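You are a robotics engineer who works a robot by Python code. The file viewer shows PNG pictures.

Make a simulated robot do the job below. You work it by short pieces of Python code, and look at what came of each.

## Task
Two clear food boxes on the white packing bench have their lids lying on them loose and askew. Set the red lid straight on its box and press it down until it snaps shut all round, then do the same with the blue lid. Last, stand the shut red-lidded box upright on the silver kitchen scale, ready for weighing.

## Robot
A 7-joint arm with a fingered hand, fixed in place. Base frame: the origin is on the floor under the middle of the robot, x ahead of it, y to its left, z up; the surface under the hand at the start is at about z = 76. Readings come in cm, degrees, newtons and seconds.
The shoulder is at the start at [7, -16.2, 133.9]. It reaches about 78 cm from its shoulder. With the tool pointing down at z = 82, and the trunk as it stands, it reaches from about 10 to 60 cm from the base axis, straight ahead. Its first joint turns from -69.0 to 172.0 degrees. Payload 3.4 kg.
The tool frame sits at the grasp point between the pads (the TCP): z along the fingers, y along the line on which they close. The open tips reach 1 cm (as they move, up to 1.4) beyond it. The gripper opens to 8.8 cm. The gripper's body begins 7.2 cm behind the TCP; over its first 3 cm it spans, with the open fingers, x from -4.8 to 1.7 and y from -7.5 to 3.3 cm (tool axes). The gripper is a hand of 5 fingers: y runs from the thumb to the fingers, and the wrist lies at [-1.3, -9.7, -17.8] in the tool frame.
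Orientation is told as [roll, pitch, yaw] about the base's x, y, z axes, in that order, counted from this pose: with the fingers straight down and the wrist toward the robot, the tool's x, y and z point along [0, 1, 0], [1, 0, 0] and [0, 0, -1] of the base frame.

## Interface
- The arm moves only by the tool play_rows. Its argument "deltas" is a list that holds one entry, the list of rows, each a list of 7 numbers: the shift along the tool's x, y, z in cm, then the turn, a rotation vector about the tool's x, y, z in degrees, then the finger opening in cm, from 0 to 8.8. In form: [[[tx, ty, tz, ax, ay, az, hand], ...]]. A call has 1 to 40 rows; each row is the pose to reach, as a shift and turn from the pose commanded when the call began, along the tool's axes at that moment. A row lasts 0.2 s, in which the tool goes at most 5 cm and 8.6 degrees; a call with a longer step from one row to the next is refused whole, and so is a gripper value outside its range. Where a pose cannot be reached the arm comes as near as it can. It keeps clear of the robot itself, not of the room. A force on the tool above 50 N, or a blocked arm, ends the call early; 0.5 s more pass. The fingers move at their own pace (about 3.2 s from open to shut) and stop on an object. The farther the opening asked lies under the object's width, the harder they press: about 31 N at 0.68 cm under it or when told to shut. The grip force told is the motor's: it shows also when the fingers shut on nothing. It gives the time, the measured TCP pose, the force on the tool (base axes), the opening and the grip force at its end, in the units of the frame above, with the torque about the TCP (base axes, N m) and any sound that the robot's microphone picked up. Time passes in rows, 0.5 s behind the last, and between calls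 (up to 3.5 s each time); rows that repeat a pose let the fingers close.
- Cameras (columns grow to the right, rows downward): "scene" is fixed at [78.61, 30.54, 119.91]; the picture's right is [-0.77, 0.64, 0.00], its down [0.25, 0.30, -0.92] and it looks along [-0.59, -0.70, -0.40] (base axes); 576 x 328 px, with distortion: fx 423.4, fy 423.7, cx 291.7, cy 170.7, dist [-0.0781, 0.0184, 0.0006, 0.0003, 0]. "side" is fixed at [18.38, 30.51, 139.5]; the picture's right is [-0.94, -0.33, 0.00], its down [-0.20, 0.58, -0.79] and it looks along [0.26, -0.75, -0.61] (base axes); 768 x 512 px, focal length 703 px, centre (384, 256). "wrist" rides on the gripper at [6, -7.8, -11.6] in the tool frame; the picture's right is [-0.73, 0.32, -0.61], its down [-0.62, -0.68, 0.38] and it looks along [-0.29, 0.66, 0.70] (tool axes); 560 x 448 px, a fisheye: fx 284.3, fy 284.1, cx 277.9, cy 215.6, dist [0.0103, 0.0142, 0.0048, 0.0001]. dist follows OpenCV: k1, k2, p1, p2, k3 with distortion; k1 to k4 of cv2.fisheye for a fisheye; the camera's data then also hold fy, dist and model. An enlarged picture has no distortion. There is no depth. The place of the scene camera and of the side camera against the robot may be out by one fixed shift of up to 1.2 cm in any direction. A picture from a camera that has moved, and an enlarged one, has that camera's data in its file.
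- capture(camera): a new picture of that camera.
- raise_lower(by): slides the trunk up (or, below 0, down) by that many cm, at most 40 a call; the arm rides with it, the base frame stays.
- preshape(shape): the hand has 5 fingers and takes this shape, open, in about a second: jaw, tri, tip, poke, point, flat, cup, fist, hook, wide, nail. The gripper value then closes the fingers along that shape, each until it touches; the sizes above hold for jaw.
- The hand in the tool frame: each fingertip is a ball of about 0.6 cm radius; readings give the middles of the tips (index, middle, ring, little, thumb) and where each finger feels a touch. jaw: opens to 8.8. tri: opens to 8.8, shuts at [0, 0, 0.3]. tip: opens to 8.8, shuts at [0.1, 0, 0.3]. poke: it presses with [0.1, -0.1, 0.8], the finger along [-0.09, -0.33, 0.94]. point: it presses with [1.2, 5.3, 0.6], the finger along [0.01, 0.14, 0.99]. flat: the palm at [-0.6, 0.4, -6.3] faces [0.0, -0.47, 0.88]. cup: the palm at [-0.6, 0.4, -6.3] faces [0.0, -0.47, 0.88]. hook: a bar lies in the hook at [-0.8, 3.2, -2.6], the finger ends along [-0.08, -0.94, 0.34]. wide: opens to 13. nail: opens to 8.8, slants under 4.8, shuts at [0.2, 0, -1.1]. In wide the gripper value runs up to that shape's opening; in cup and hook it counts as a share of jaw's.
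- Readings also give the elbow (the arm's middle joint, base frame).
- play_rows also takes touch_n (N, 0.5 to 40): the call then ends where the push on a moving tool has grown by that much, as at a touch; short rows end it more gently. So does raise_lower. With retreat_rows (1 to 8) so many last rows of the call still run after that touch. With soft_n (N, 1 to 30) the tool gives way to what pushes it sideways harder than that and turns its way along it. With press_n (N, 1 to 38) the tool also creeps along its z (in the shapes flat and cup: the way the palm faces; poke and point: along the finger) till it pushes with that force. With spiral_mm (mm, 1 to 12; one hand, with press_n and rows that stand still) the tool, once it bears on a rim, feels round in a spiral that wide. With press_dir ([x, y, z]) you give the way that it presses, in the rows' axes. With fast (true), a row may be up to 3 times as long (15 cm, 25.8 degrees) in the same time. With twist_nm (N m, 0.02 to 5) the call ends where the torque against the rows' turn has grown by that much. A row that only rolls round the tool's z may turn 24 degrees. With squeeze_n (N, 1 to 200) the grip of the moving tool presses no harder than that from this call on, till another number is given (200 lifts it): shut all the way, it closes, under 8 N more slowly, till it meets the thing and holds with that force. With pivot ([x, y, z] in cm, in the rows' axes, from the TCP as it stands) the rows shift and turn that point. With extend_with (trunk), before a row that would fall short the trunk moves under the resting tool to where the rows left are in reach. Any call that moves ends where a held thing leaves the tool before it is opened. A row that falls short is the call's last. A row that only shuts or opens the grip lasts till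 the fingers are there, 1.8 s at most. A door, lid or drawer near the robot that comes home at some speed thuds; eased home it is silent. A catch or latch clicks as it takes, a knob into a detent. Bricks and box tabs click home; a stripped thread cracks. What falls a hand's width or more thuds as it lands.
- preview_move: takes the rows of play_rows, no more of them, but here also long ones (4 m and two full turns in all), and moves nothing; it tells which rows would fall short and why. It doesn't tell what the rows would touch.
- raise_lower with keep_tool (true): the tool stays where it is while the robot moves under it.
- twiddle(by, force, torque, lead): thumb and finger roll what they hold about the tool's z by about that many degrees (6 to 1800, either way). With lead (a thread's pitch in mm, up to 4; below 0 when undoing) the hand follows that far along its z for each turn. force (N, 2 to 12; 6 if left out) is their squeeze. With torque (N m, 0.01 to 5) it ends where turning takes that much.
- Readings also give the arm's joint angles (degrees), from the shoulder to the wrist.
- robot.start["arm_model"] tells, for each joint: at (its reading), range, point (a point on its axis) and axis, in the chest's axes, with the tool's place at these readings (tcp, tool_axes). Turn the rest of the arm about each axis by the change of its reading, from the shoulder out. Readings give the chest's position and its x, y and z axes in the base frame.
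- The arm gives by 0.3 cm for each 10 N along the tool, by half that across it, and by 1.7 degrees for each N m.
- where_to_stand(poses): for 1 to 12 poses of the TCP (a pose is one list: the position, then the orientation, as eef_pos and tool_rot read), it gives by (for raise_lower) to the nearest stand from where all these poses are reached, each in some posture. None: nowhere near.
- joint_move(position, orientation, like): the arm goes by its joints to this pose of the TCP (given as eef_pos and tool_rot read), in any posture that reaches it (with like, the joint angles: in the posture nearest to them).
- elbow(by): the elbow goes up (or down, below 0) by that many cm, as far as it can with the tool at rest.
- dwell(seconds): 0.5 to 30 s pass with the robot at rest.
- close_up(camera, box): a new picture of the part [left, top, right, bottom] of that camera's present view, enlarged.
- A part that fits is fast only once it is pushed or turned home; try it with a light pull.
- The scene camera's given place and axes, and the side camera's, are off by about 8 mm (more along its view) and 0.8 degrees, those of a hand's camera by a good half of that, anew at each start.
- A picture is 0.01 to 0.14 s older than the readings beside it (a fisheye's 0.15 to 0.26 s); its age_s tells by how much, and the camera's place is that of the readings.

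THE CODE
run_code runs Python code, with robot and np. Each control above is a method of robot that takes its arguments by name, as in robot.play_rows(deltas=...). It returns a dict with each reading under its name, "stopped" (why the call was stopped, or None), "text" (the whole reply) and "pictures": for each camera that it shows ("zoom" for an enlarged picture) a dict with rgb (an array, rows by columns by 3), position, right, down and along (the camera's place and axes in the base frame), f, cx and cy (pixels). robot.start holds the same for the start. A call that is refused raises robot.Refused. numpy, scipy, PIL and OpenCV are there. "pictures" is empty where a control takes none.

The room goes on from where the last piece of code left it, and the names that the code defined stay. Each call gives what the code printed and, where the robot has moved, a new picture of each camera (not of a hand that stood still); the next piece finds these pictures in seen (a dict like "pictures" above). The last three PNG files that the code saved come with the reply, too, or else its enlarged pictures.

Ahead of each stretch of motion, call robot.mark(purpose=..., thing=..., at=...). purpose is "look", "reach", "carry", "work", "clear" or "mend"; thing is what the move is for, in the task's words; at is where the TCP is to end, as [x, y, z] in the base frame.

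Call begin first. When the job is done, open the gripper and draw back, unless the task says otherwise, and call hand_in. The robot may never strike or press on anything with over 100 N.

Request:
begin()

```text
The code runs in /workdir/runs/start0.
time: 0.0
eef_pos: [29.06, -27.33, 99.73]
tool_rot: [0.1, -0.1, 0.0]
ft_force: [0.0, 0.1, 0.3]
wrist_torque: [0.02, -0.02, 0.01]
opening: 8.76
grasp_force: 0.0
shape: jaw
fingertips: [[0.49, 4.97, 0.16], [-0.94, 4.98, 0.36], [-2.25, 5.01, 0.02], [-3.64, 4.69, -1.61], [-0.06, -4.93, 0.09]]
joint angles: [-29.3, 93.6, -25.3, 143.3, -2.1, -51.9, 94.5]
elbow: [9.72, -46.96, 133.16]
trunk travel left (down, up): [-82.5, 11.5]
chest position: [-0.11, -0.26, 133.82]
chest axes: [[1.0, -0.0002, 0.0002], [0.0002, 1.0, 0.0022], [-0.0002, -0.0022, 1.0]]
at 0 s; pictures: scene, wrist, side
```

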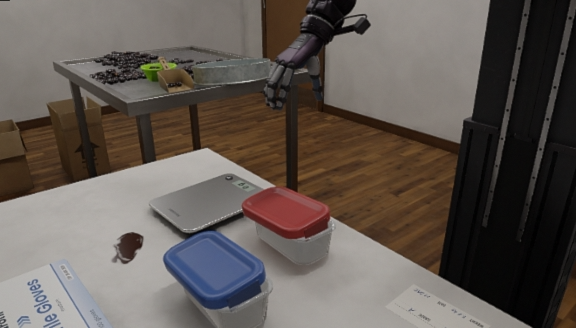

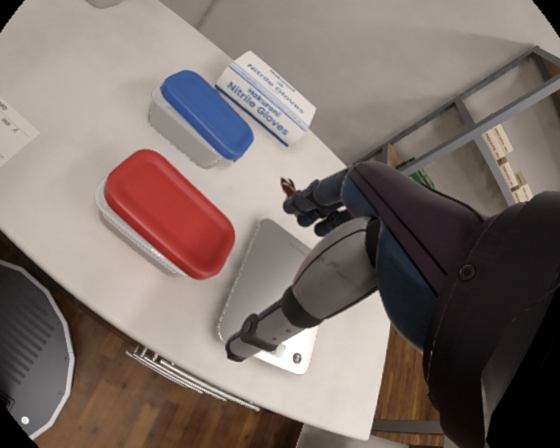

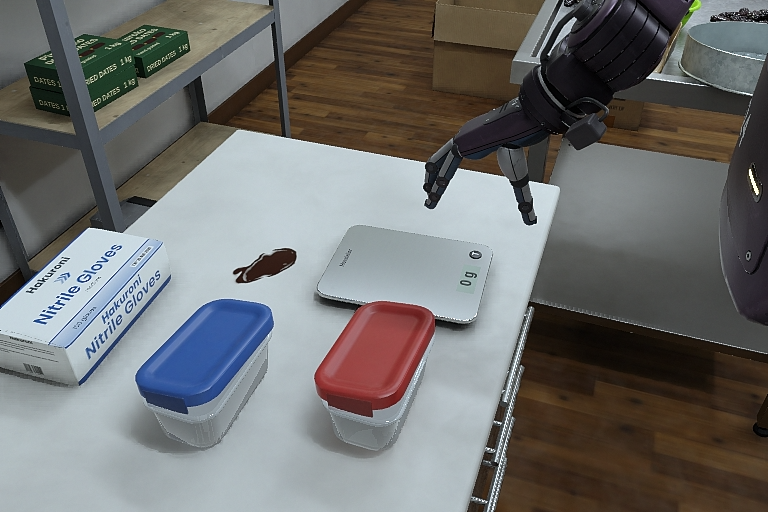

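```python
from PIL import Image
import cv2
print(robot.start.keys())
print(robot.start['arm_model'])
for k,v in robot.start['pictures'].items():
    print(k,{a:b for a,b in v.items() if a!='rgb'})
Z={}
def zoom(name,cam,box):
    r=robot.close_up(camera=cam,box=box)
    p=r['pictures']['zoom']; Z[name]=p
    Image.fromarray(np.array(p['rgb']).astype(np.uint8)).save(name+'.png')
    print(name,np.array(p['rgb']).shape,{a:b for a,b in p.items() if a!='rgb'})
zoom('s_red','side',[290,290,460,460])
zoom('c_red','scene',[230,170,350,275])
zoom('w_red','wrist',[80,135,250,295])
```

```text
dict_keys(['stopped', 'text', 'time', 'eef_pos', 'tool_rot', 'ft_force', 'wrist_torque', 'opening', 'grasp_force', 'shape', 'fingertips', 'joint angles', 'elbow', 'trunk travel left (down, up)', 'chest position', 'chest axes', 'pictures', 'arm_model'])
{'at': [-29.33, 93.57, -25.3, 143.25, -2.12, -51.9, 94.5], 'range': [[-66.0, 170.0], [-23.0, 147.0], [-147.0, 147.0], [2.0, 144.0], [-164.0, 164.0], [-81.0, 81.0], [-172.0, 172.0]], 'point': [[7.03, -9.21, 0.02], [7.03, -15.87, 0.03], [7.31, -25.11, 0.56], [9.62, -46.78, -0.54], [13.69, -42.01, -6.76], [19.4, -28.11, -16.22], [22.71, -28.13, -20.61]], 'axis': [[0.0, -1.0, 0.0022], [-0.8718, 0.0011, 0.4899], [0.0305, -0.9979, 0.0566], [0.8147, 0.0576, 0.577], [0.322, 0.7826, -0.5328], [0.7963, 0.0805, 0.5995], [0.6016, -0.0028, -0.7988]], 'slides': [False, False, False, False, False, False, False], 'tcp': [29.09, -26.92, -34.0], 'tool_axes': [[0.0001, 1.0, -0.0034], [1.0, -0.0001, -0.0002], [-0.0002, -0.0034, -1.0]]}
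scene {'position': array([ 78.61,  30.54, 119.91]), 'right': array([-0.7652,  0.6438,  0.    ]), 'down': array([ 0.2546,  0.3026, -0.9185]), 'along': array([-0.5913, -0.7028, -0.3955]), 'f': 423.4, 'cx': 291.7, 'cy': 170.7, 'fy': 423.7, 'dist': array([-0.0781,  0.0184,  0.0006,  0.0003,  0.    ]), 'model': 'radial', 'age_s': 0.026}
wrist {'position': array([ 21.22, -21.34, 111.48]), 'right': array([ 0.3211, -0.7265,  0.6075]), 'down': array([-0.6824, -0.6223, -0.3836]), 'along': array([ 0.6567, -0.2913, -0.6956]), 'f': 284.3, 'cx': 277.9, 'cy': 215.6, 'fy': 284.1, 'dist': array([0.0103, 0.0142, 0.0048, 0.0001]), 'model': 'fisheye', 'age_s': 0.216}
side {'position': array([ 18.38,  30.51, 139.5 ]), 'right': array([-0.9444, -0.3288,  0.    ]), 'down': array([-0.2014,  0.5784, -0.7905]), 'along': array([ 0.2599, -0.7466, -0.6124]), 'f': 703.4, 'cx': 384.0, 'cy': 256.0, 'age_s': 0.038}
s_red (512, 768, 3) {'position': array([ 18.38,  30.51, 139.5 ]), 'right': array([-0.9444, -0.3288,  0.    ]), 'down': array([-0.2014,  0.5784, -0.7905]), 'along': array([ 0.2599, -0.7466, -0.6124]), 'f': 2118.3, 'cx': 411.1, 'cy': -102.4, 'age_s': 0.038}
c_red (326, 576, 3) {'position': array([ 78.61,  30.54, 119.91]), 'right': array([-0.7652,  0.6438,  0.    ]), 'down': array([ 0.2546,  0.3026, -0.9185]), 'along': array([-0.5913, -0.7028, -0.3955]), 'f': 1308.8, 'cx': 293.3, 'cy': 2.1, 'age_s': 0.026}
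w_red (560, 560, 3) {'position': array([ 21.22, -21.34, 111.48]), 'right': array([ 0.3211, -0.7265,  0.6075]), 'down': array([-0.6824, -0.6223, -0.3836]), 'along': array([ 0.6567, -0.2913, -0.6956]), 'f': 743.5, 'cx': 632.9, 'cy': 281.8, 'age_s': 0.216}
at 0 s; pictures: s_red.png, c_red.png, w_red.png
```

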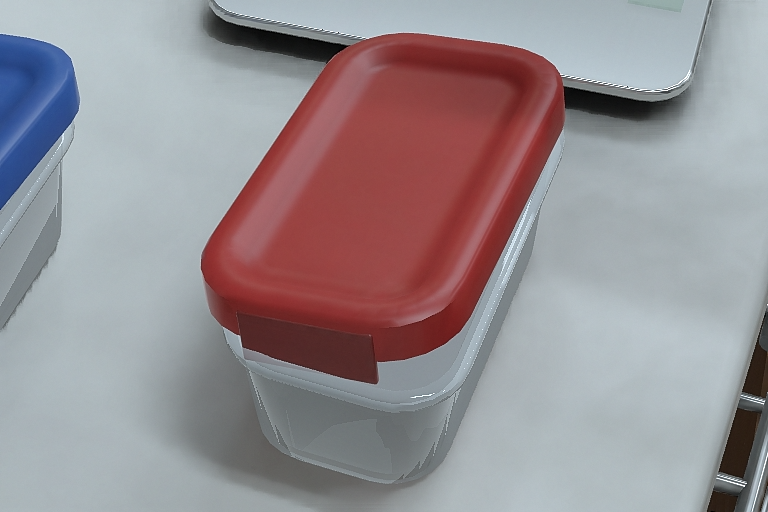

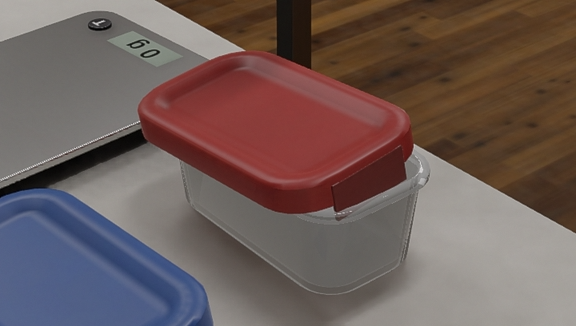

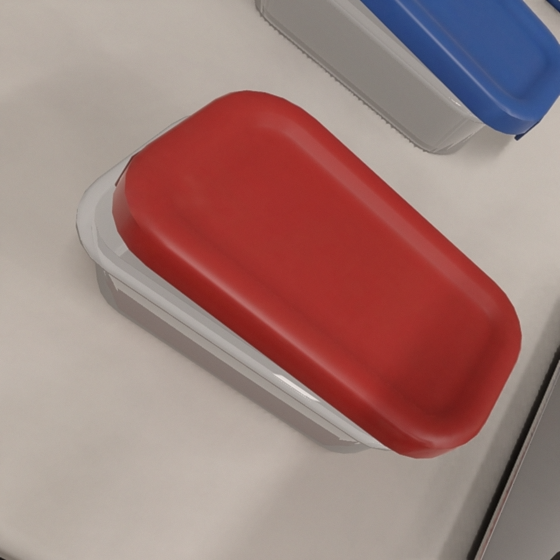

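```python
zoom('s_blue','side',[120,285,290,455])
zoom('c_blue','scene',[150,220,290,328])
zoom('w_blue','wrist',[135,55,265,180])
```

```text
s_blue (512, 768, 3) {'position': array([ 18.38,  30.51, 139.5 ]), 'right': array([-0.9444, -0.3288,  0.    ]), 'down': array([-0.2014,  0.5784, -0.7905]), 'along': array([ 0.2599, -0.7466, -0.6124]), 'f': 2118.3, 'cx': 923.1, 'cy': -87.3, 'age_s': 0.038}
c_blue (326, 576, 3) {'position': array([ 78.61,  30.54, 119.91]), 'right': array([-0.7652,  0.6438,  0.    ]), 'down': array([ 0.2546,  0.3026, -0.9185]), 'along': array([-0.5913, -0.7028, -0.3955]), 'f': 1247.7, 'cx': 503.1, 'cy': -145.5, 'age_s': 0.026}
w_blue (560, 560, 3) {'position': array([ 21.22, -21.34, 111.48]), 'right': array([ 0.3211, -0.7265,  0.6075]), 'down': array([-0.6824, -0.6223, -0.3836]), 'along': array([ 0.6567, -0.2913, -0.6956]), 'f': 980.8, 'cx': 604.5, 'cy': 681.6, 'age_s': 0.216}
at 0 s; pictures: s_blue.png, c_blue.png, w_blue.png
```

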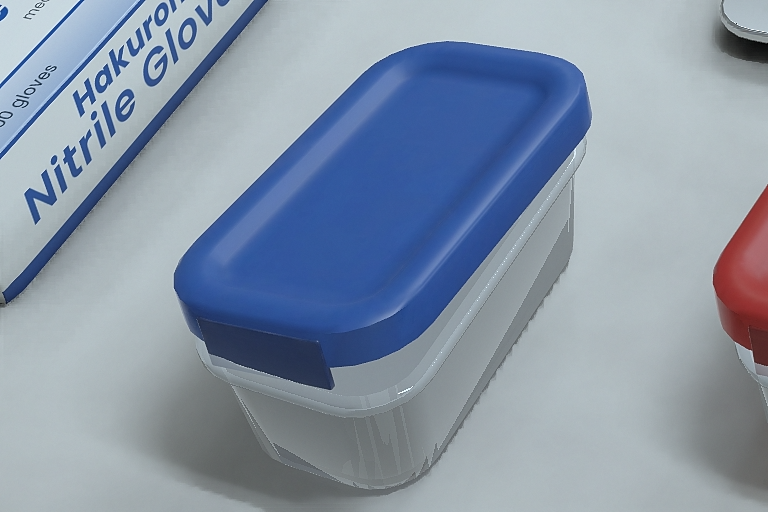

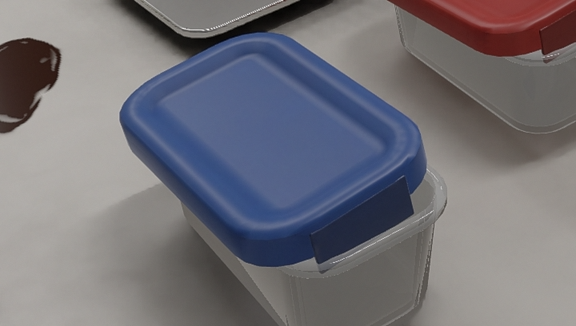

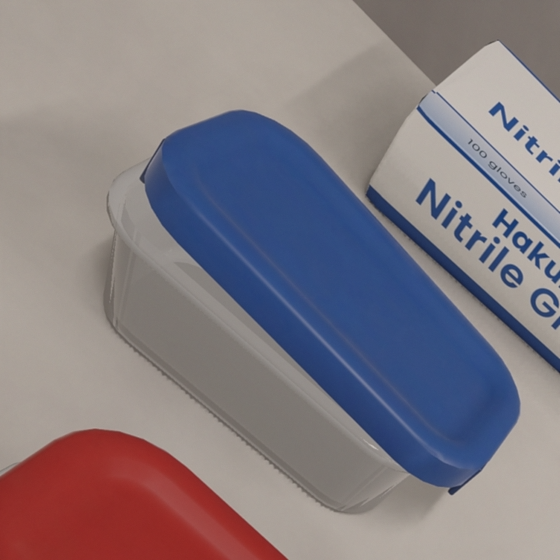

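```python
P0=robot.start['pictures']
def proj(c,X):
    X=np.atleast_2d(np.array(X,float)); d=X-np.array(c['position'])
    x=d@np.array(c['right']);y=d@np.array(c['down']);z=d@np.array(c['along'])
    a=x/z;b=y/z
    m=c.get('model')
    if m=='fisheye':
        r=np.hypot(x,y);th=np.arctan2(r,z);k=c['dist']
        td=th*(1+k[0]*th**2+k[1]*th**4+k[2]*th**6+k[3]*th**8)
        a=td*x/r;b=td*y/r
    elif m=='radial':
        k1,k2,p1,p2,k3=c['dist'];r2=a*a+b*b;s=1+k1*r2+k2*r2**2+k3*r2**3
        a,b=a*s+2*p1*a*b+p2*(r2+2*a*a),b*s+p1*(r2+2*b*b)+2*p2*a*b
    return np.c_[c['f']*a+c['cx'],c.get('fy',c['f'])*b+c['cy']]
def ray(c,uv):
    K=np.array([[c['f'],0,c['cx']],[0,c.get('fy',c['f']),c['cy']],[0,0,1.]])
    p=np.array(uv,float).reshape(-1,1,2);m=c.get('model')
    if m=='fisheye': n=cv2.fisheye.undistortPoints(p,K,np.array(c['dist'],float))
    elif m=='radial': n=cv2.undistortPoints(p,K,np.array(c['dist'],float))
    else: n=cv2.undistortPoints(p,K,None)
    n=n.reshape(-1,2)
    d=n[:,:1]*np.array(c['right'])+n[:,1:]*np.array(c['down'])+np.array(c['along'])
    return d/np.linalg.norm(d,axis=1,keepdims=True)
def onz(c,uv,z):
    d=ray(c,uv);p=np.array(c['position']);return p+d*((z-p[2])/d[:,2:3])
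def tri(obs):
    A=np.zeros((3,3));b=np.zeros(3)
    for c,uv in obs:
        d=ray(c,uv)[0];M=np.eye(3)-np.outer(d,d);A+=M;b+=M@np.array(c['position'])
    X=np.linalg.solve(A,b)
    res=[np.linalg.norm(np.cross(X-np.array(c['position']),ray(c,uv)[0])) for c,uv in obs]
    return X.round(2),np.round(res,2)
np.set_printoptions(suppress=True,precision=3,linewidth=150)
print(tri([(Z['s_red'],(238,313)),(Z['c_red'],(332,186))]))
print(tri([(Z['s_red'],(373,336)),(Z['c_red'],(402,146))]))
print(tri([(Z['s_red'],(378,383)),(Z['c_red'],(406,179))]))
print(tri([(Z['s_blue'],(199,319)),(Z['c_blue'],(312,234))]))
print(tri([(Z['s_blue'],(321,343)),(Z['c_blue'],(405,176))]))
print(tri([(Z['s_blue'],(332,389)),(Z['c_blue'],(413,212))]))
zoom('s_hand','side',[400,130,560,240])
zoom('c_hand','scene',[250,50,350,115])
zoom('s_scale','side',[305,215,505,335])
```

```text
(array([ 39.63, -12.77,  84.59]), array([0.08, 0.08]))
(array([ 34.76, -12.7 ,  85.25]), array([0.16, 0.16]))
(array([ 34.54, -12.51,  83.2 ]), array([0.14, 0.14]))
(array([57.63, -7.15, 84.25]), array([0.15, 0.15]))
(array([52.74, -7.17, 84.84]), array([0.17, 0.17]))
(array([52.55, -6.91, 82.89]), array([0.15, 0.15]))
s_hand (512, 768, 3) {'position': array([ 18.38,  30.51, 139.5 ]), 'right': array([-0.944, -0.329,  0.   ]), 'down': array([-0.201,  0.578, -0.79 ]), 'along': array([ 0.26 , -0.747, -0.612]), 'f': 3273.8, 'cx': -62.8, 'cy': 586.5, 'age_s': 0.038}
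c_hand (326, 576, 3) {'position': array([ 78.61,  30.54, 119.91]), 'right': array([-0.765,  0.644,  0.   ]), 'down': array([ 0.255,  0.303, -0.918]), 'along': array([-0.591, -0.703, -0.396]), 'f': 2097.2, 'cx': 246.5, 'cy': 602.4, 'age_s': 0.026}
s_scale (512, 768, 3) {'position': array([ 18.38,  30.51, 139.5 ]), 'right': array([-0.944, -0.329,  0.   ]), 'down': array([-0.201,  0.578, -0.79 ]), 'along': array([ 0.26 , -0.747, -0.612]), 'f': 2700.9, 'cx': 303.4, 'cy': 183.0, 'age_s': 0.038}
at 0 s; pictures: s_hand.png, c_hand.png, s_scale.png
```

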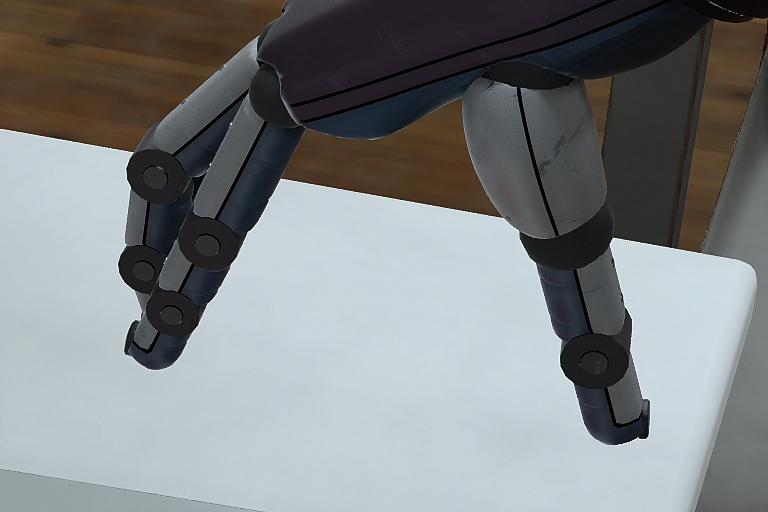

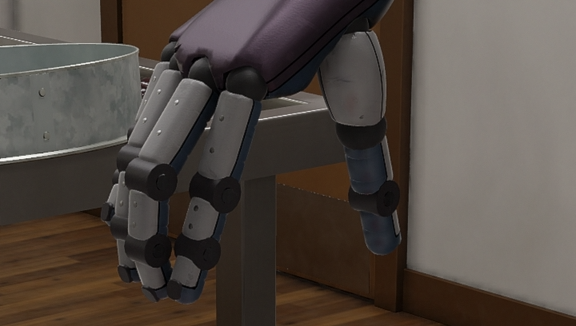

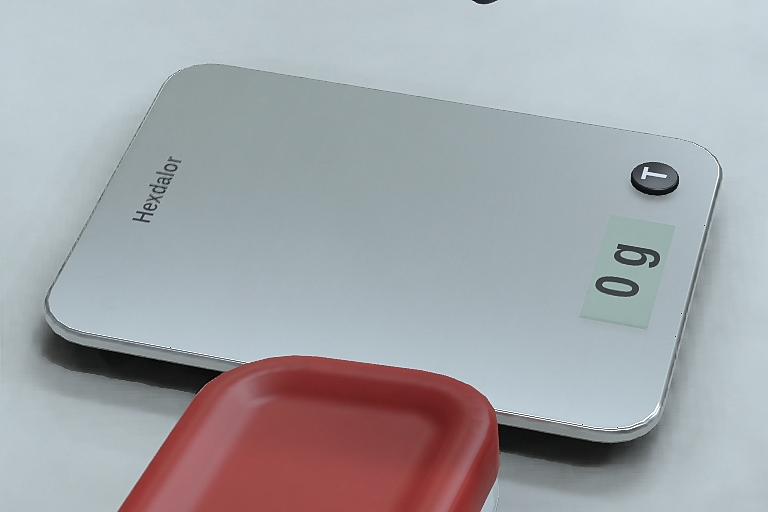

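```python
from scipy.spatial.transform import Rotation as Rot
R0=np.array([[0,1,0],[1,0,0],[0,0,-1.]]).T
def Rt(rpy): return Rot.from_euler('xyz',rpy,degrees=True).as_matrix()@R0
def rpy(R): return Rot.from_matrix(R@R0.T).as_euler('xyz',degrees=True)
def tips(r): return np.array(r['eef_pos'])+np.array(r['fingertips'])@Rt(r['tool_rot']).T
T0=tips(robot.start);print(T0)
print(proj(Z['s_hand'],T0));print(proj(Z['c_hand'],T0));print(proj(P0['wrist'],T0))
zoom('w_scale','wrist',[210,290,320,390])
zoom('w_glove','wrist',[210,45,320,155])
zoom('s_glove','side',[0,220,200,400])
```

```text
[[ 34.03  -26.84   99.58 ]
 [ 34.041 -28.269  99.377]
 [ 34.07  -29.58   99.715]
 [ 33.747 -30.973 101.342]
 [ 24.13  -27.39   99.631]]
[[124.29  367.768]
 [141.988 341.173]
 [157.815 297.738]
 [192.024 207.015]
 [581.514 438.236]]
[[167.114 320.642]
 [142.561 317.901]
 [119.882 301.609]
 [103.075 249.314]
 [360.308 271.445]]
[[291.55  203.901]
 [304.933 218.695]
 [321.843 228.514]
 [352.499 236.069]
 [237.034 353.821]]
w_scale (560, 560, 3) {'position': array([ 21.22, -21.34, 111.48]), 'right': array([ 0.321, -0.727,  0.608]), 'down': array([-0.682, -0.622, -0.384]), 'along': array([ 0.657, -0.291, -0.696]), 'f': 1249.7, 'cx': 347.1, 'cy': -333.8, 'age_s': 0.216}
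w_glove (560, 560, 3) {'position': array([ 21.22, -21.34, 111.48]), 'right': array([ 0.321, -0.727,  0.608]), 'down': array([-0.682, -0.622, -0.384]), 'along': array([ 0.657, -0.291, -0.696]), 'f': 1172.6, 'cx': 342.7, 'cy': 813.8, 'age_s': 0.216}
s_glove (512, 768, 3) {'position': array([ 18.38,  30.51, 139.5 ]), 'right': array([-0.944, -0.329,  0.   ]), 'down': array([-0.201,  0.578, -0.79 ]), 'along': array([ 0.26 , -0.747, -0.612]), 'f': 2000.7, 'cx': 1092.3, 'cy': 102.4, 'age_s': 0.038}
at 0 s; pictures: w_scale.png, w_glove.png, s_glove.png
```

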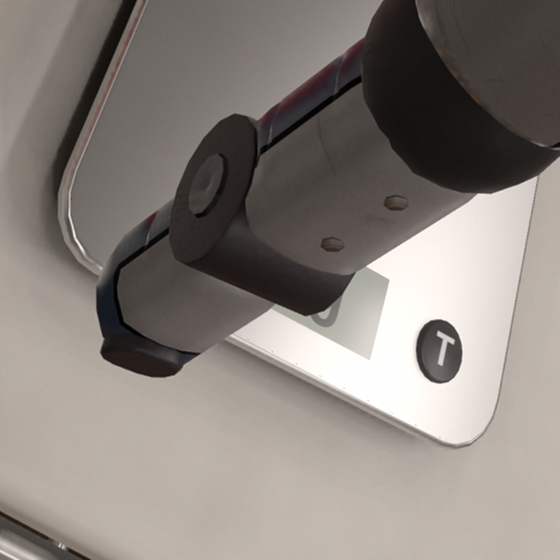

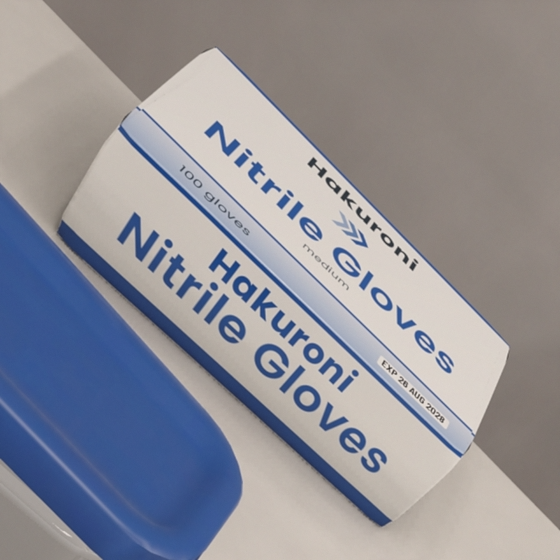

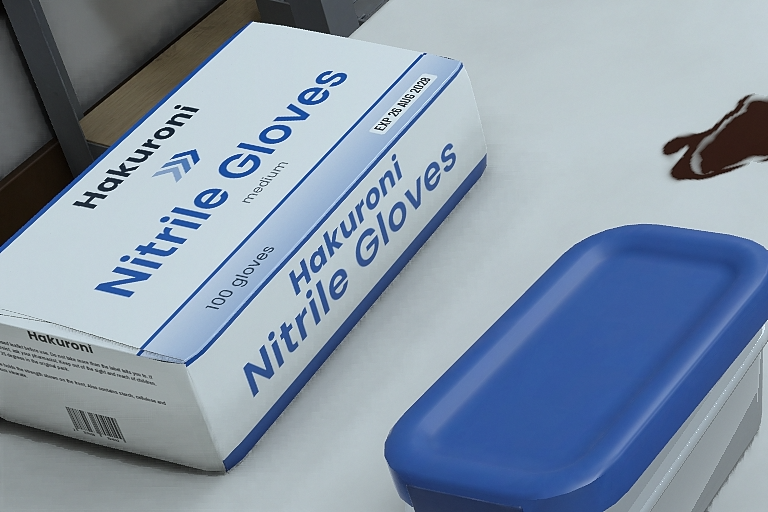

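```python
zoom('c_glove','scene',[0,225,170,328])
zoom('w_stain','wrist',[255,160,345,250])
zoom('s_stain','side',[215,230,325,300])
```

```text
c_glove (326, 576, 3) {'position': array([ 78.61,  30.54, 119.91]), 'right': array([-0.765,  0.644,  0.   ]), 'down': array([ 0.255,  0.303, -0.918]), 'along': array([-0.591, -0.703, -0.396]), 'f': 1260.6, 'cx': 924.9, 'cy': -162.9, 'age_s': 0.026}
w_stain (560, 560, 3) {'position': array([ 21.22, -21.34, 111.48]), 'right': array([ 0.321, -0.727,  0.608]), 'down': array([-0.682, -0.622, -0.384]), 'along': array([ 0.657, -0.291, -0.696]), 'f': 1719.4, 'cx': 140.7, 'cy': 347.0, 'age_s': 0.216}
s_stain (512, 768, 3) {'position': array([ 18.38,  30.51, 139.5 ]), 'right': array([-0.944, -0.329,  0.   ]), 'down': array([-0.201,  0.578, -0.79 ]), 'along': array([ 0.26 , -0.747, -0.612]), 'f': 4910.7, 'cx': 1179.9, 'cy': 193.2, 'age_s': 0.038}
at 0 s; pictures: c_glove.png, w_stain.png, s_stain.png
```

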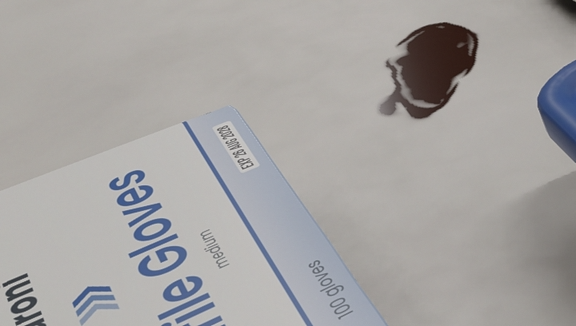

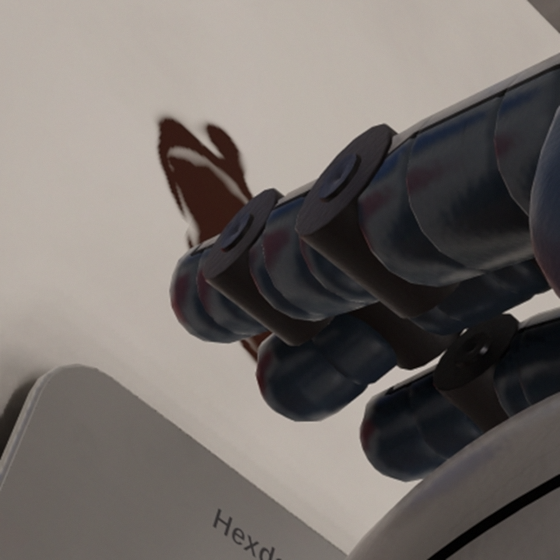

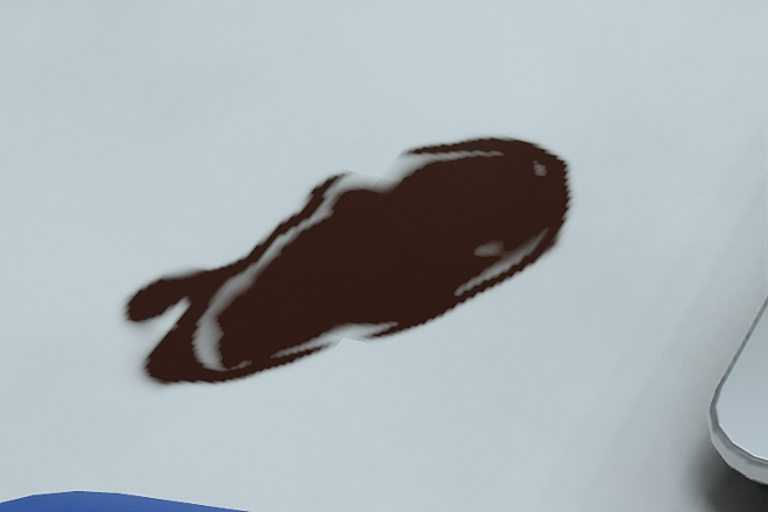

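```python
from scipy.optimize import least_squares
camof=lambda n:{'s':'side','c':'scene','w':'wrist'}[n[0]]
CI={'side':0,'scene':1,'wrist':2}
def corr(c,cam,q):
    q=q[6*CI[cam]:6*CI[cam]+6]
    B=np.array([c['right'],c['down'],c['along']],float).T
    U,_,Vt=np.linalg.svd(B);B=U@Vt
    B2=B@Rot.from_rotvec(np.radians(q[3:])).as_matrix()
    d=dict(c);d['position']=np.array(c['position'])+B@q[:3];d['right'],d['down'],d['along']=B2.T
    return d
known=[('s_hand',(158,345),T0[0]),('c_hand',(187,285),T0[0]),('w_stain',(217,296),T0[0]),
('s_hand',(612,415),T0[4]),('c_hand',(381,238),T0[4]),('w_scale',(152,310),T0[4]),
('c_hand',(160,281),T0[1]),('w_stain',(302,376),T0[1]),('w_stain',(405,436),T0[2])]
LM=[[('s_scale',(654,175)),('c_red',(99,22)),('w_scale',(441,351))],
[('s_scale',(675,225)),('c_red',(133,31)),('w_scale',(371,359))],
[('s_scale',(612,215)),('c_red',(107,40)),('w_scale',(389,279))],
[('s_scale',(647,328)),('c_red',(184,56))],[('s_scale',(581,317)),('c_red',(156,67))],
[('s_glove',(462,62)),('c_glove',(234,106)),('w_glove',(463,457))],
[('s_glove',(425,54)),('c_glove',(185,122)),('w_glove',(474,433))],
[('s_glove',(187,364)),('w_glove',(119,129))],[('s_glove',(140,353)),('w_glove',(138,107))],
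[('s_glove',(226,471)),('w_glove',(58,232))],[('s_glove',(252,22)),('w_glove',(509,347))],
[('s_stain',(187,298)),('c_glove',(397,103)),('w_stain',(222,158))],
[('s_red',(238,313)),('c_red',(332,186))],[('s_red',(373,336)),('c_red',(402,146))],[('s_red',(378,383)),('c_red',(406,179))],
[('s_blue',(199,319)),('c_blue',(312,234))],[('s_blue',(321,343)),('c_blue',(405,176))],[('s_blue',(332,389)),('c_blue',(413,212))]]
def perp(c,uv,X):
    d=X-c['position'];dep=d@c['along']
    return (proj(c,X)[0]-uv)*dep/c['f']
def BA(known,LM):
    X0=np.array([tri([(Z[n],uv) for n,uv in l])[0] for l in LM])
    def res(p):
        q=p[:18];X=p[18:].reshape(-1,3);r=[]
        for n,uv,P in known: r+=list(perp(corr(Z[n],camof(n),q),uv,P)/0.1)
        for l,P in zip(LM,X):
            for n,uv in l: r+=list(perp(corr(Z[n],camof(n),q),uv,P)/0.05)
        r+=list(q/np.array([.8,.8,1,.6,.6,.6]*2+[.3,.3,.4,.35,.35,.35]))
        return np.array(r)
    s=least_squares(res,np.r_[np.zeros(18),X0.ravel()],loss='soft_l1')
    print(s.x[:18].reshape(3,6));print(s.x[18:].reshape(-1,3));print(s.fun.round(1))
    return s.x[:18]
Q=BA(known,LM)
C=lambda n:corr(Z[n],camof(n),Q)
```

```text
[[-0.328  0.627  0.461  0.059 -0.252 -0.236]
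 [-0.22   0.474  0.682 -0.491 -0.404  0.047]
 [ 0.093 -0.173 -0.768 -0.047 -0.33   0.087]]
[[ 32.816 -47.863  78.279]
 [ 31.47  -45.439  78.089]
 [ 33.791 -45.281  78.081]
 [ 31.031 -39.507  78.106]
 [ 33.374 -39.577  77.927]
 [ 71.954 -30.944  82.446]
 [ 74.059 -30.849  82.537]
 [ 70.998 -10.264  82.322]
 [ 73.004 -10.024  82.527]
 [ 71.098 -10.229  76.147]
 [ 83.547 -30.353  82.417]
 [ 63.524 -35.63   76.137]
 [ 40.346 -12.929  83.579]
 [ 35.456 -12.937  84.17 ]
 [ 35.233 -12.759  82.112]
 [ 58.242  -7.037  83.531]
 [ 53.392  -7.122  84.051]
 [ 53.197  -6.875  82.095]]
[-0.4 -0.7  0.   0.5  0.5 -0.3  1.1 -0.3  0.3 -0.2  1.1 -0.5  0.8  1.  -0.2  0.3 -0.5  0.   0.3 -0.3  0.8  1.2  0.9 -0.4 -0.3  0.  -0.6 -0.5 -1.
  0.4 -0.9 -0.5  0.2  0.1 -0.2  0.6  0.   0.7 -0.3 -0.5 -0.  -0.1  0.1  0.1  2.1  0.5 -0.9 -0.2 -0.2 -0.7 -0.4 -0.7  0.2  0.  -0.4  0.4  0.2  0.5
  0.4 -0.2 -0.1 -0.1 -0.1  0.1 -0.  -0.1 -0.1  0.   0.   0.1  0.1 -0.  -0.1  0.3  0.1 -0.   0.3  0.   0.  -0.5  0.3  0.4 -0.   1.3 -0.6 -0.8 -0.
  0.8 -0.4 -0.5  0.  -0.4  0.3  0.3 -0.   0.1 -0.1 -0.1  0.  -0.3  0.2  0.3 -0.4  0.8  0.5  0.1 -0.4 -0.4 -0.3  0.6  0.7 -0.8 -0.7  0.1  0.3 -0.6
 -1.9 -0.1 -0.9  0.2]
at 0 s; pictures: none, as the robot has not moved
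```

```python
from scipy.spatial import ConvexHull
def rr(a,b,r,z,n=10):
    # a half width (x), b half length (y)
    out=[]
    for k,(sx,sy) in enumerate([(1,1),(-1,1),(-1,-1),(1,-1)]):
        t=np.radians(90*k+np.linspace(0,90,n))
        out.append(np.c_[sx*(a-r)+r*np.cos(t),sy*(b-r)+r*np.sin(t),np.full(n,z)])
    return np.vstack(out)
def pose(p,X): return X@Rot.from_euler('xyz',p[3:6],degrees=True).as_matrix().T+p[:3]
def lidpts(s):
    a,b,r,h,e=s[:5]   # origin at top of lid
    L=[rr(a,b,r,-h)]
    for t in np.radians([0,30,60,90]):
        d=e*(1-np.cos(t));L.append(rr(a-d,b-d,r-d,-e+e*np.sin(t)))
    return np.vstack(L)
def mask(img,col):
    im=cv2.GaussianBlur(np.array(img).astype(np.float32),(0,0),0.7)
    R_,G_,B_=im[...,0],im[...,1],im[...,2]
    m=((R_-G_)>22)&(R_>1.45*G_)&(R_>1.45*B_)&(G_<1.35*B_+4) if col=='red' else ((B_-R_)>22)&(B_>1.4*R_)
    return m.astype(np.uint8)
def contour(img,col,seed,step=4):
    m=mask(img,col);m=cv2.morphologyEx(m,cv2.MORPH_OPEN,np.ones((3,3)))
    cs,_=cv2.findContours(m,cv2.RETR_EXTERNAL,cv2.CHAIN_APPROX_NONE)
    c=max(cs,key=lambda c:cv2.pointPolygonTest(c,(float(seed[0]),float(seed[1])),True))
    c=c[::step,0].astype(float);H,W=m.shape
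    return c[(c[:,0]>2)&(c[:,1]>2)&(c[:,0]<W-3)&(c[:,1]<H-3)]
def hulld(uv,pts):
    eq=ConvexHull(uv).equations
    return (pts@eq[:,:2].T+eq[:,2]).max(1)
CT={n:contour(Z[n]['rgb'],n.split('_')[1],sd) for n,sd in [('s_red',(400,200)),('c_red',(280,120)),('w_red',(320,260)),('s_blue',(400,200)),('c_blue',(270,140)),('w_blue',(330,280))]}
def fitlid(names,p0,s0,fix=False):
    cams={n:C(n) for n in names}
    def res(x):
        X=pose(x[:6],lidpts(s0 if fix else x[6:]));r=[]
        for n in names:
            c=cams[n];dep=(x[:3]-c['position'])@c['along']
            r.append((hulld(proj(c,X),CT[n])+0.5)*dep/c['f']/0.04)
        return np.concatenate(r)
    s=least_squares(res,np.r_[p0] if fix else np.r_[p0,s0],loss='soft_l1')
    s=least_squares(res,s.x,loss='cauchy')
    print(s.x,np.median(abs(s.fun)))
    return s.x
xr=fitlid(['s_red','c_red','w_red'],[38,-20,84,0,6,0.],[4.5,7.3,2.2,1.5,.5])
xb=fitlid(['s_blue','c_blue','w_blue'],[56,-14,84,0,6,0.],[4.5,7.3,2.2,1.5,.5])
def draw(n,curves,sc=1,pts=None):
    im=np.array(Z[n]['rgb']).astype(np.uint8).copy()
    if sc!=1: im=cv2.resize(im,None,fx=sc,fy=sc,interpolation=cv2.INTER_CUBIC)
    c=C(n)
    for X,col in curves:
        uv=(proj(c,X)+.5)*sc-.5
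        cv2.polylines(im,[np.round(uv*16).astype(np.int32)],True,col,1,cv2.LINE_AA,4)
    if pts is not None:
        for p in pts: cv2.circle(im,tuple(int(v*sc) for v in p),1,(255,255,0),-1)
    return im
def sheet(ims,name,cols=3):
    H=max(i.shape[0] for i in ims);W=max(i.shape[1] for i in ims)
    rows=(len(ims)+cols-1)//cols;S=np.zeros((H*rows,W*cols,3),np.uint8)
    for k,i in enumerate(ims): S[k//cols*H:k//cols*H+i.shape[0],k%cols*W:k%cols*W+i.shape[1]]=i
    Image.fromarray(S).save(name)
def lidc(x): 
    a,b,r,h,e=x[6:11];return [(pose(x,rr(a,b,r,-h)),(0,255,0)),(pose(x,rr(a-e,b-e,r-e,0)),(0,255,255))]
sheet([draw(n,lidc(xr if 'red' in n else xb),pts=CT[n]) for n in CT],'fit.png')
```

```text
[ 37.906 -21.239  83.578   5.433   7.809  -0.038   4.765   8.314   2.895   1.613  -0.055] 0.5495978131869853
[ 55.819 -15.382  83.589   5.051   7.354  -0.491   4.812   8.389   3.005   1.612   0.202] 0.5144804121727119
at 0 s; pictures: none, as the robot has not moved
```

View /workdir/runs/start0/fit.png

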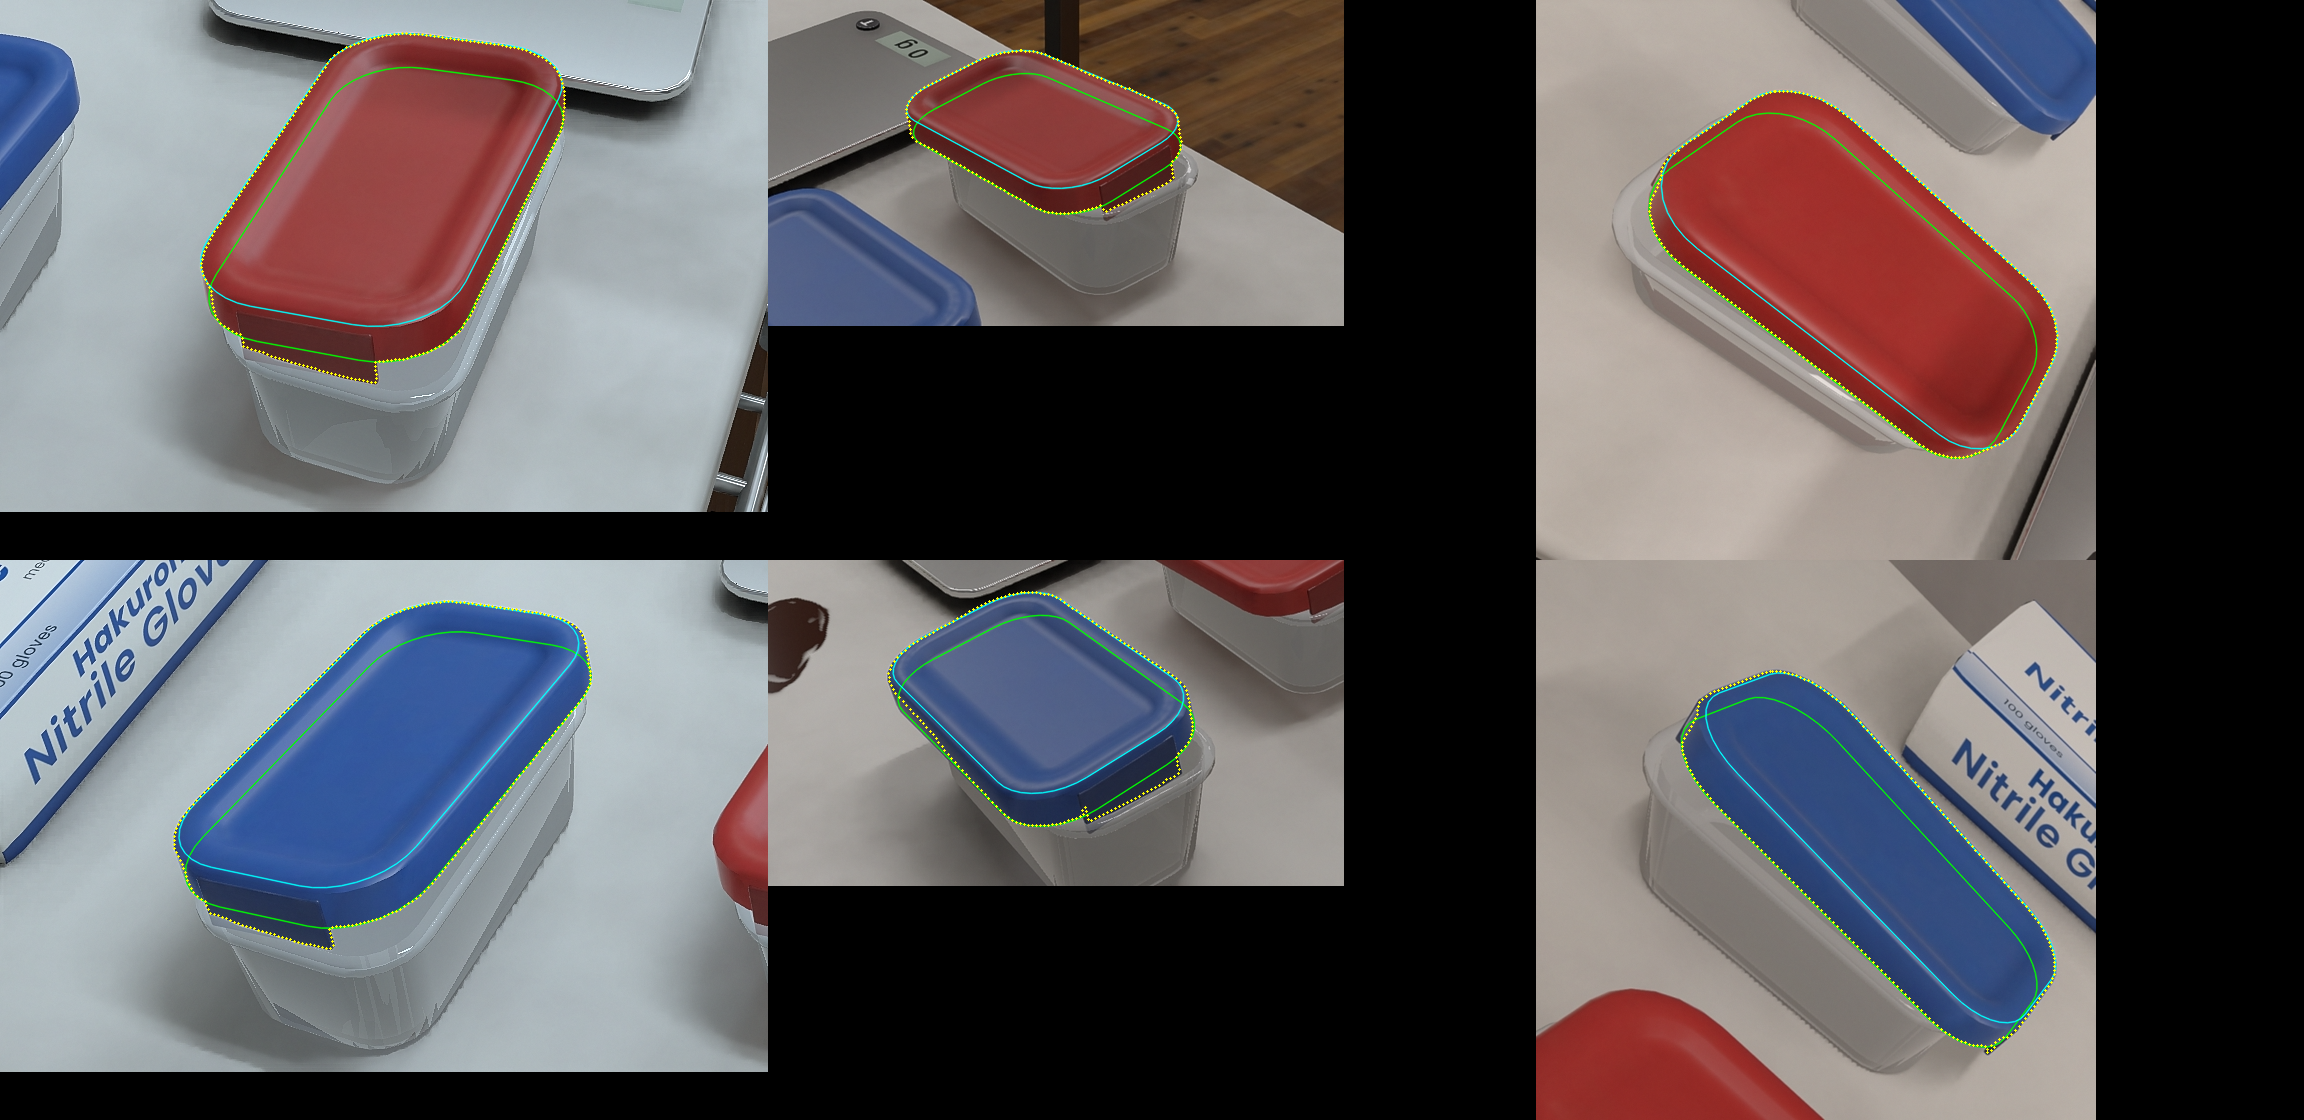

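```python
def zoom(name,cam,box,save=False):
    r=robot.close_up(camera=cam,box=box)
    p=r['pictures']['zoom']; Z[name]=p
    if save: Image.fromarray(np.array(p['rgb']).astype(np.uint8)).save(name+'.png')
def grid(n,sc=2,crop=None,gain=1.6,out=None):
    im=np.array(Z[n]['rgb']).astype(np.float32)
    im=np.clip((im-im.mean())*gain+135,0,255).astype(np.uint8)
    im=cv2.resize(im,None,fx=sc,fy=sc,interpolation=cv2.INTER_CUBIC)
    Image.fromarray(im).save((out or n)+'.png')
zoom('s_red2','side',[305,370,433,455]);grid('s_red2')
zoom('c_red2','scene',[245,212,341,268]);grid('c_red2')
grid('w_red')
```

```text
at 0 s; pictures: s_red2.png, c_red2.png, w_red.png
```

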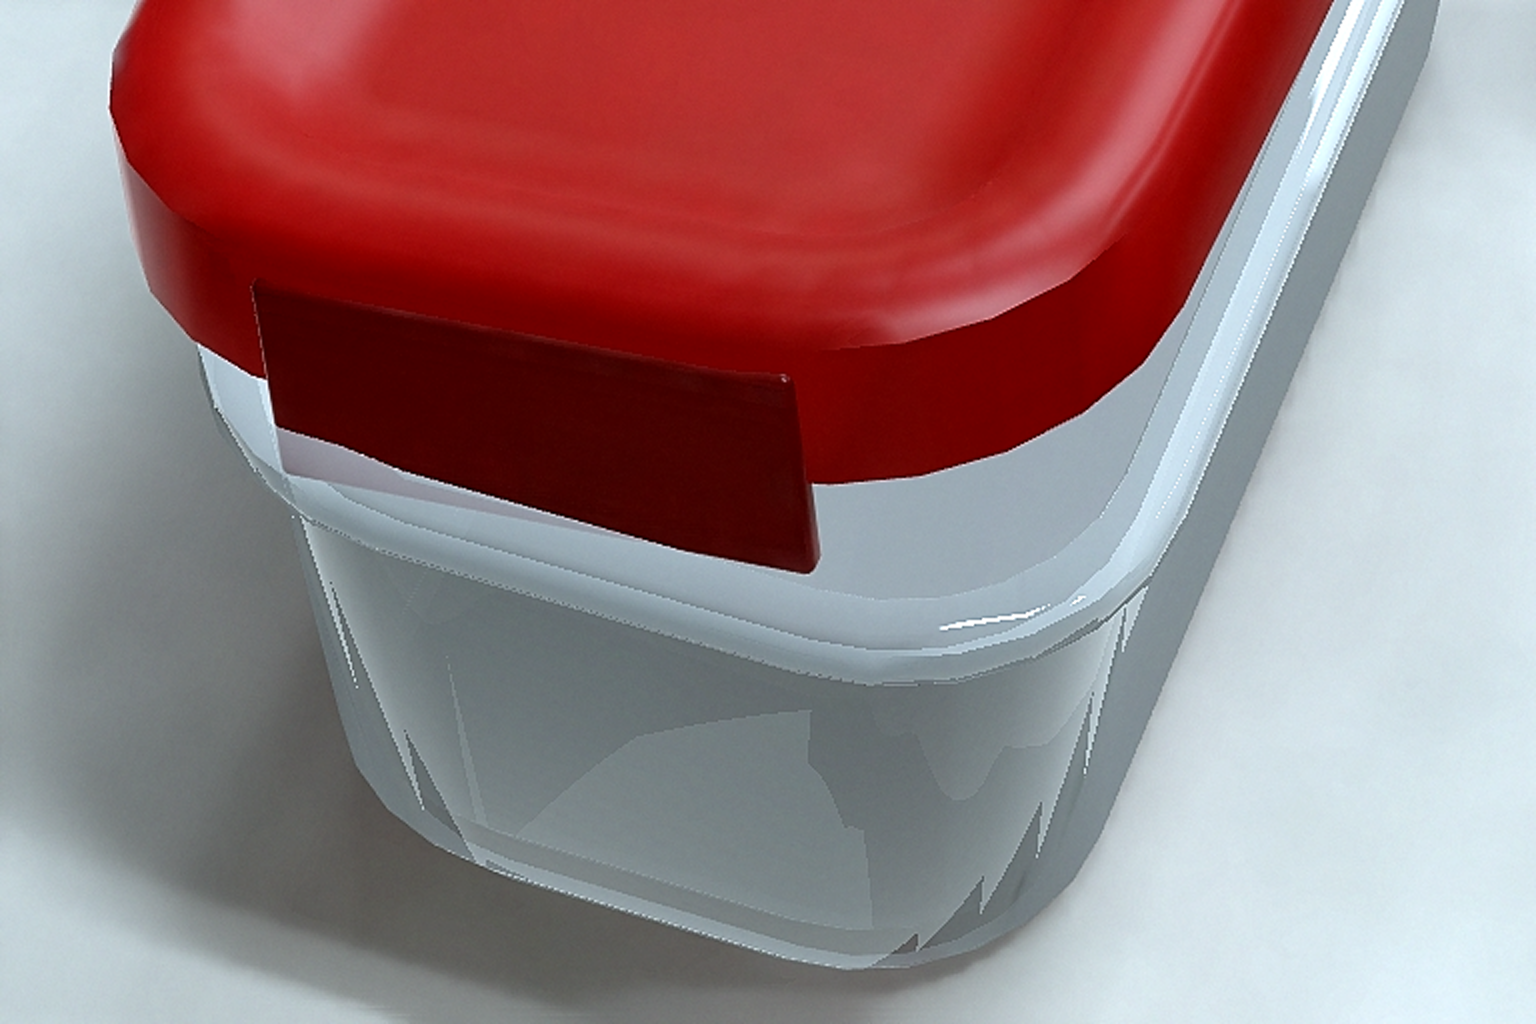

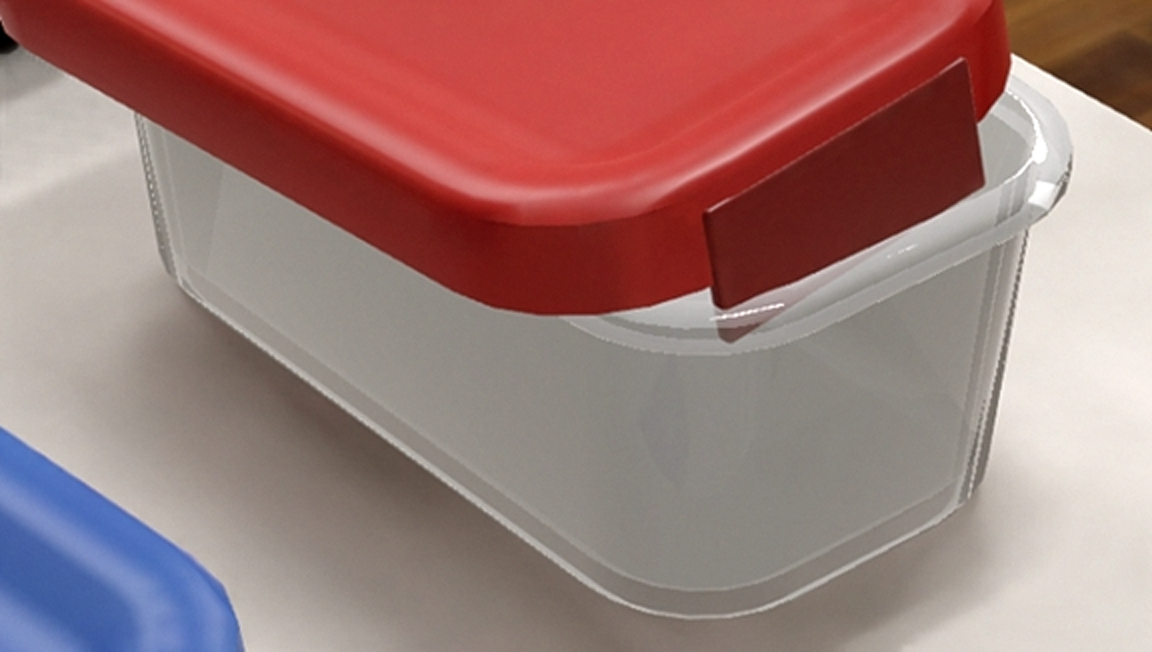

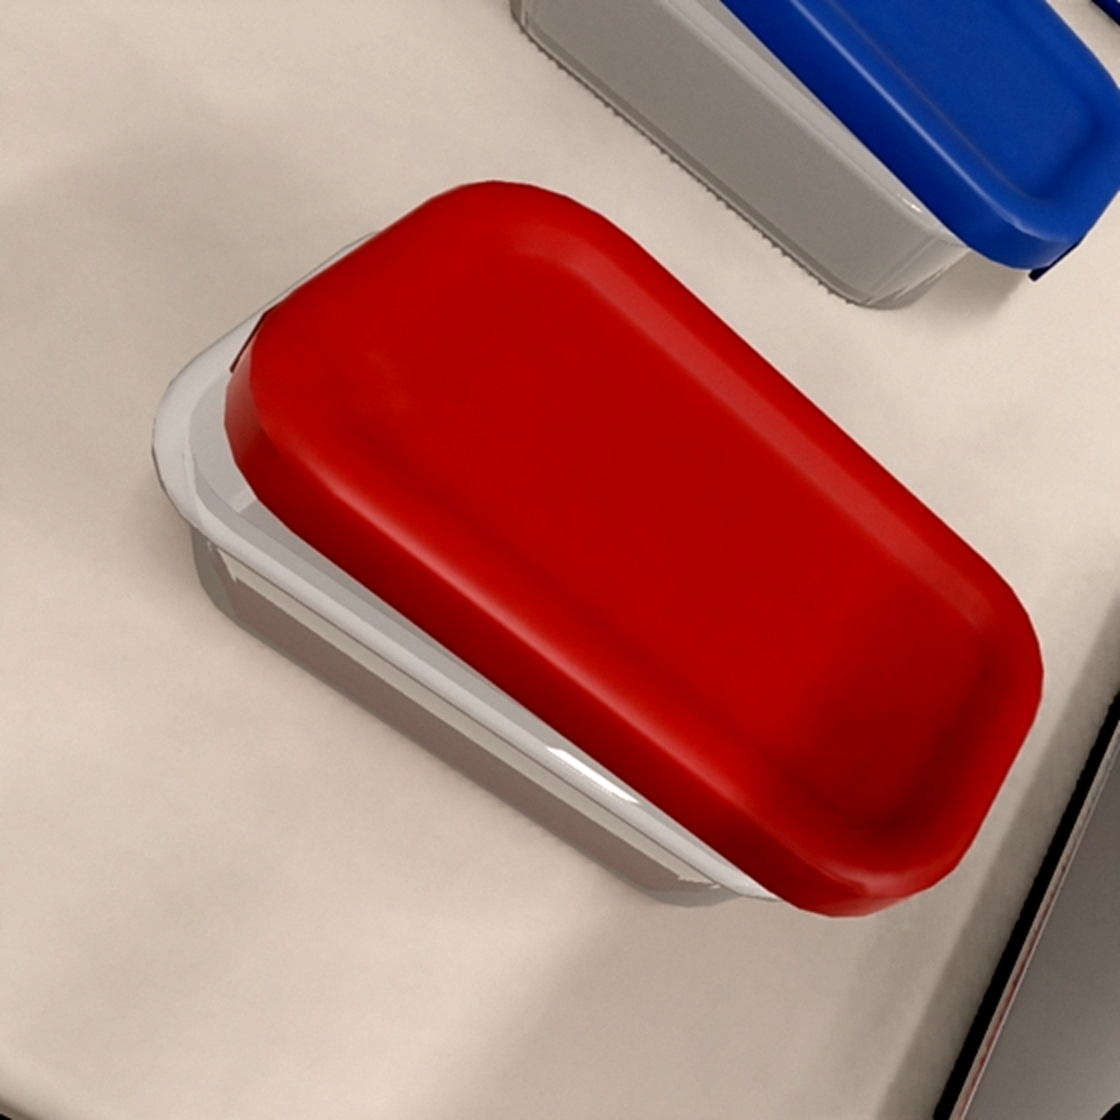

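```python
grid('s_blue')
zoom('c_blue2','scene',[160,262,280,328]);grid('c_blue2')
grid('w_blue')
```

```text
at 0 s; pictures: s_blue.png, c_blue2.png, w_blue.png
```

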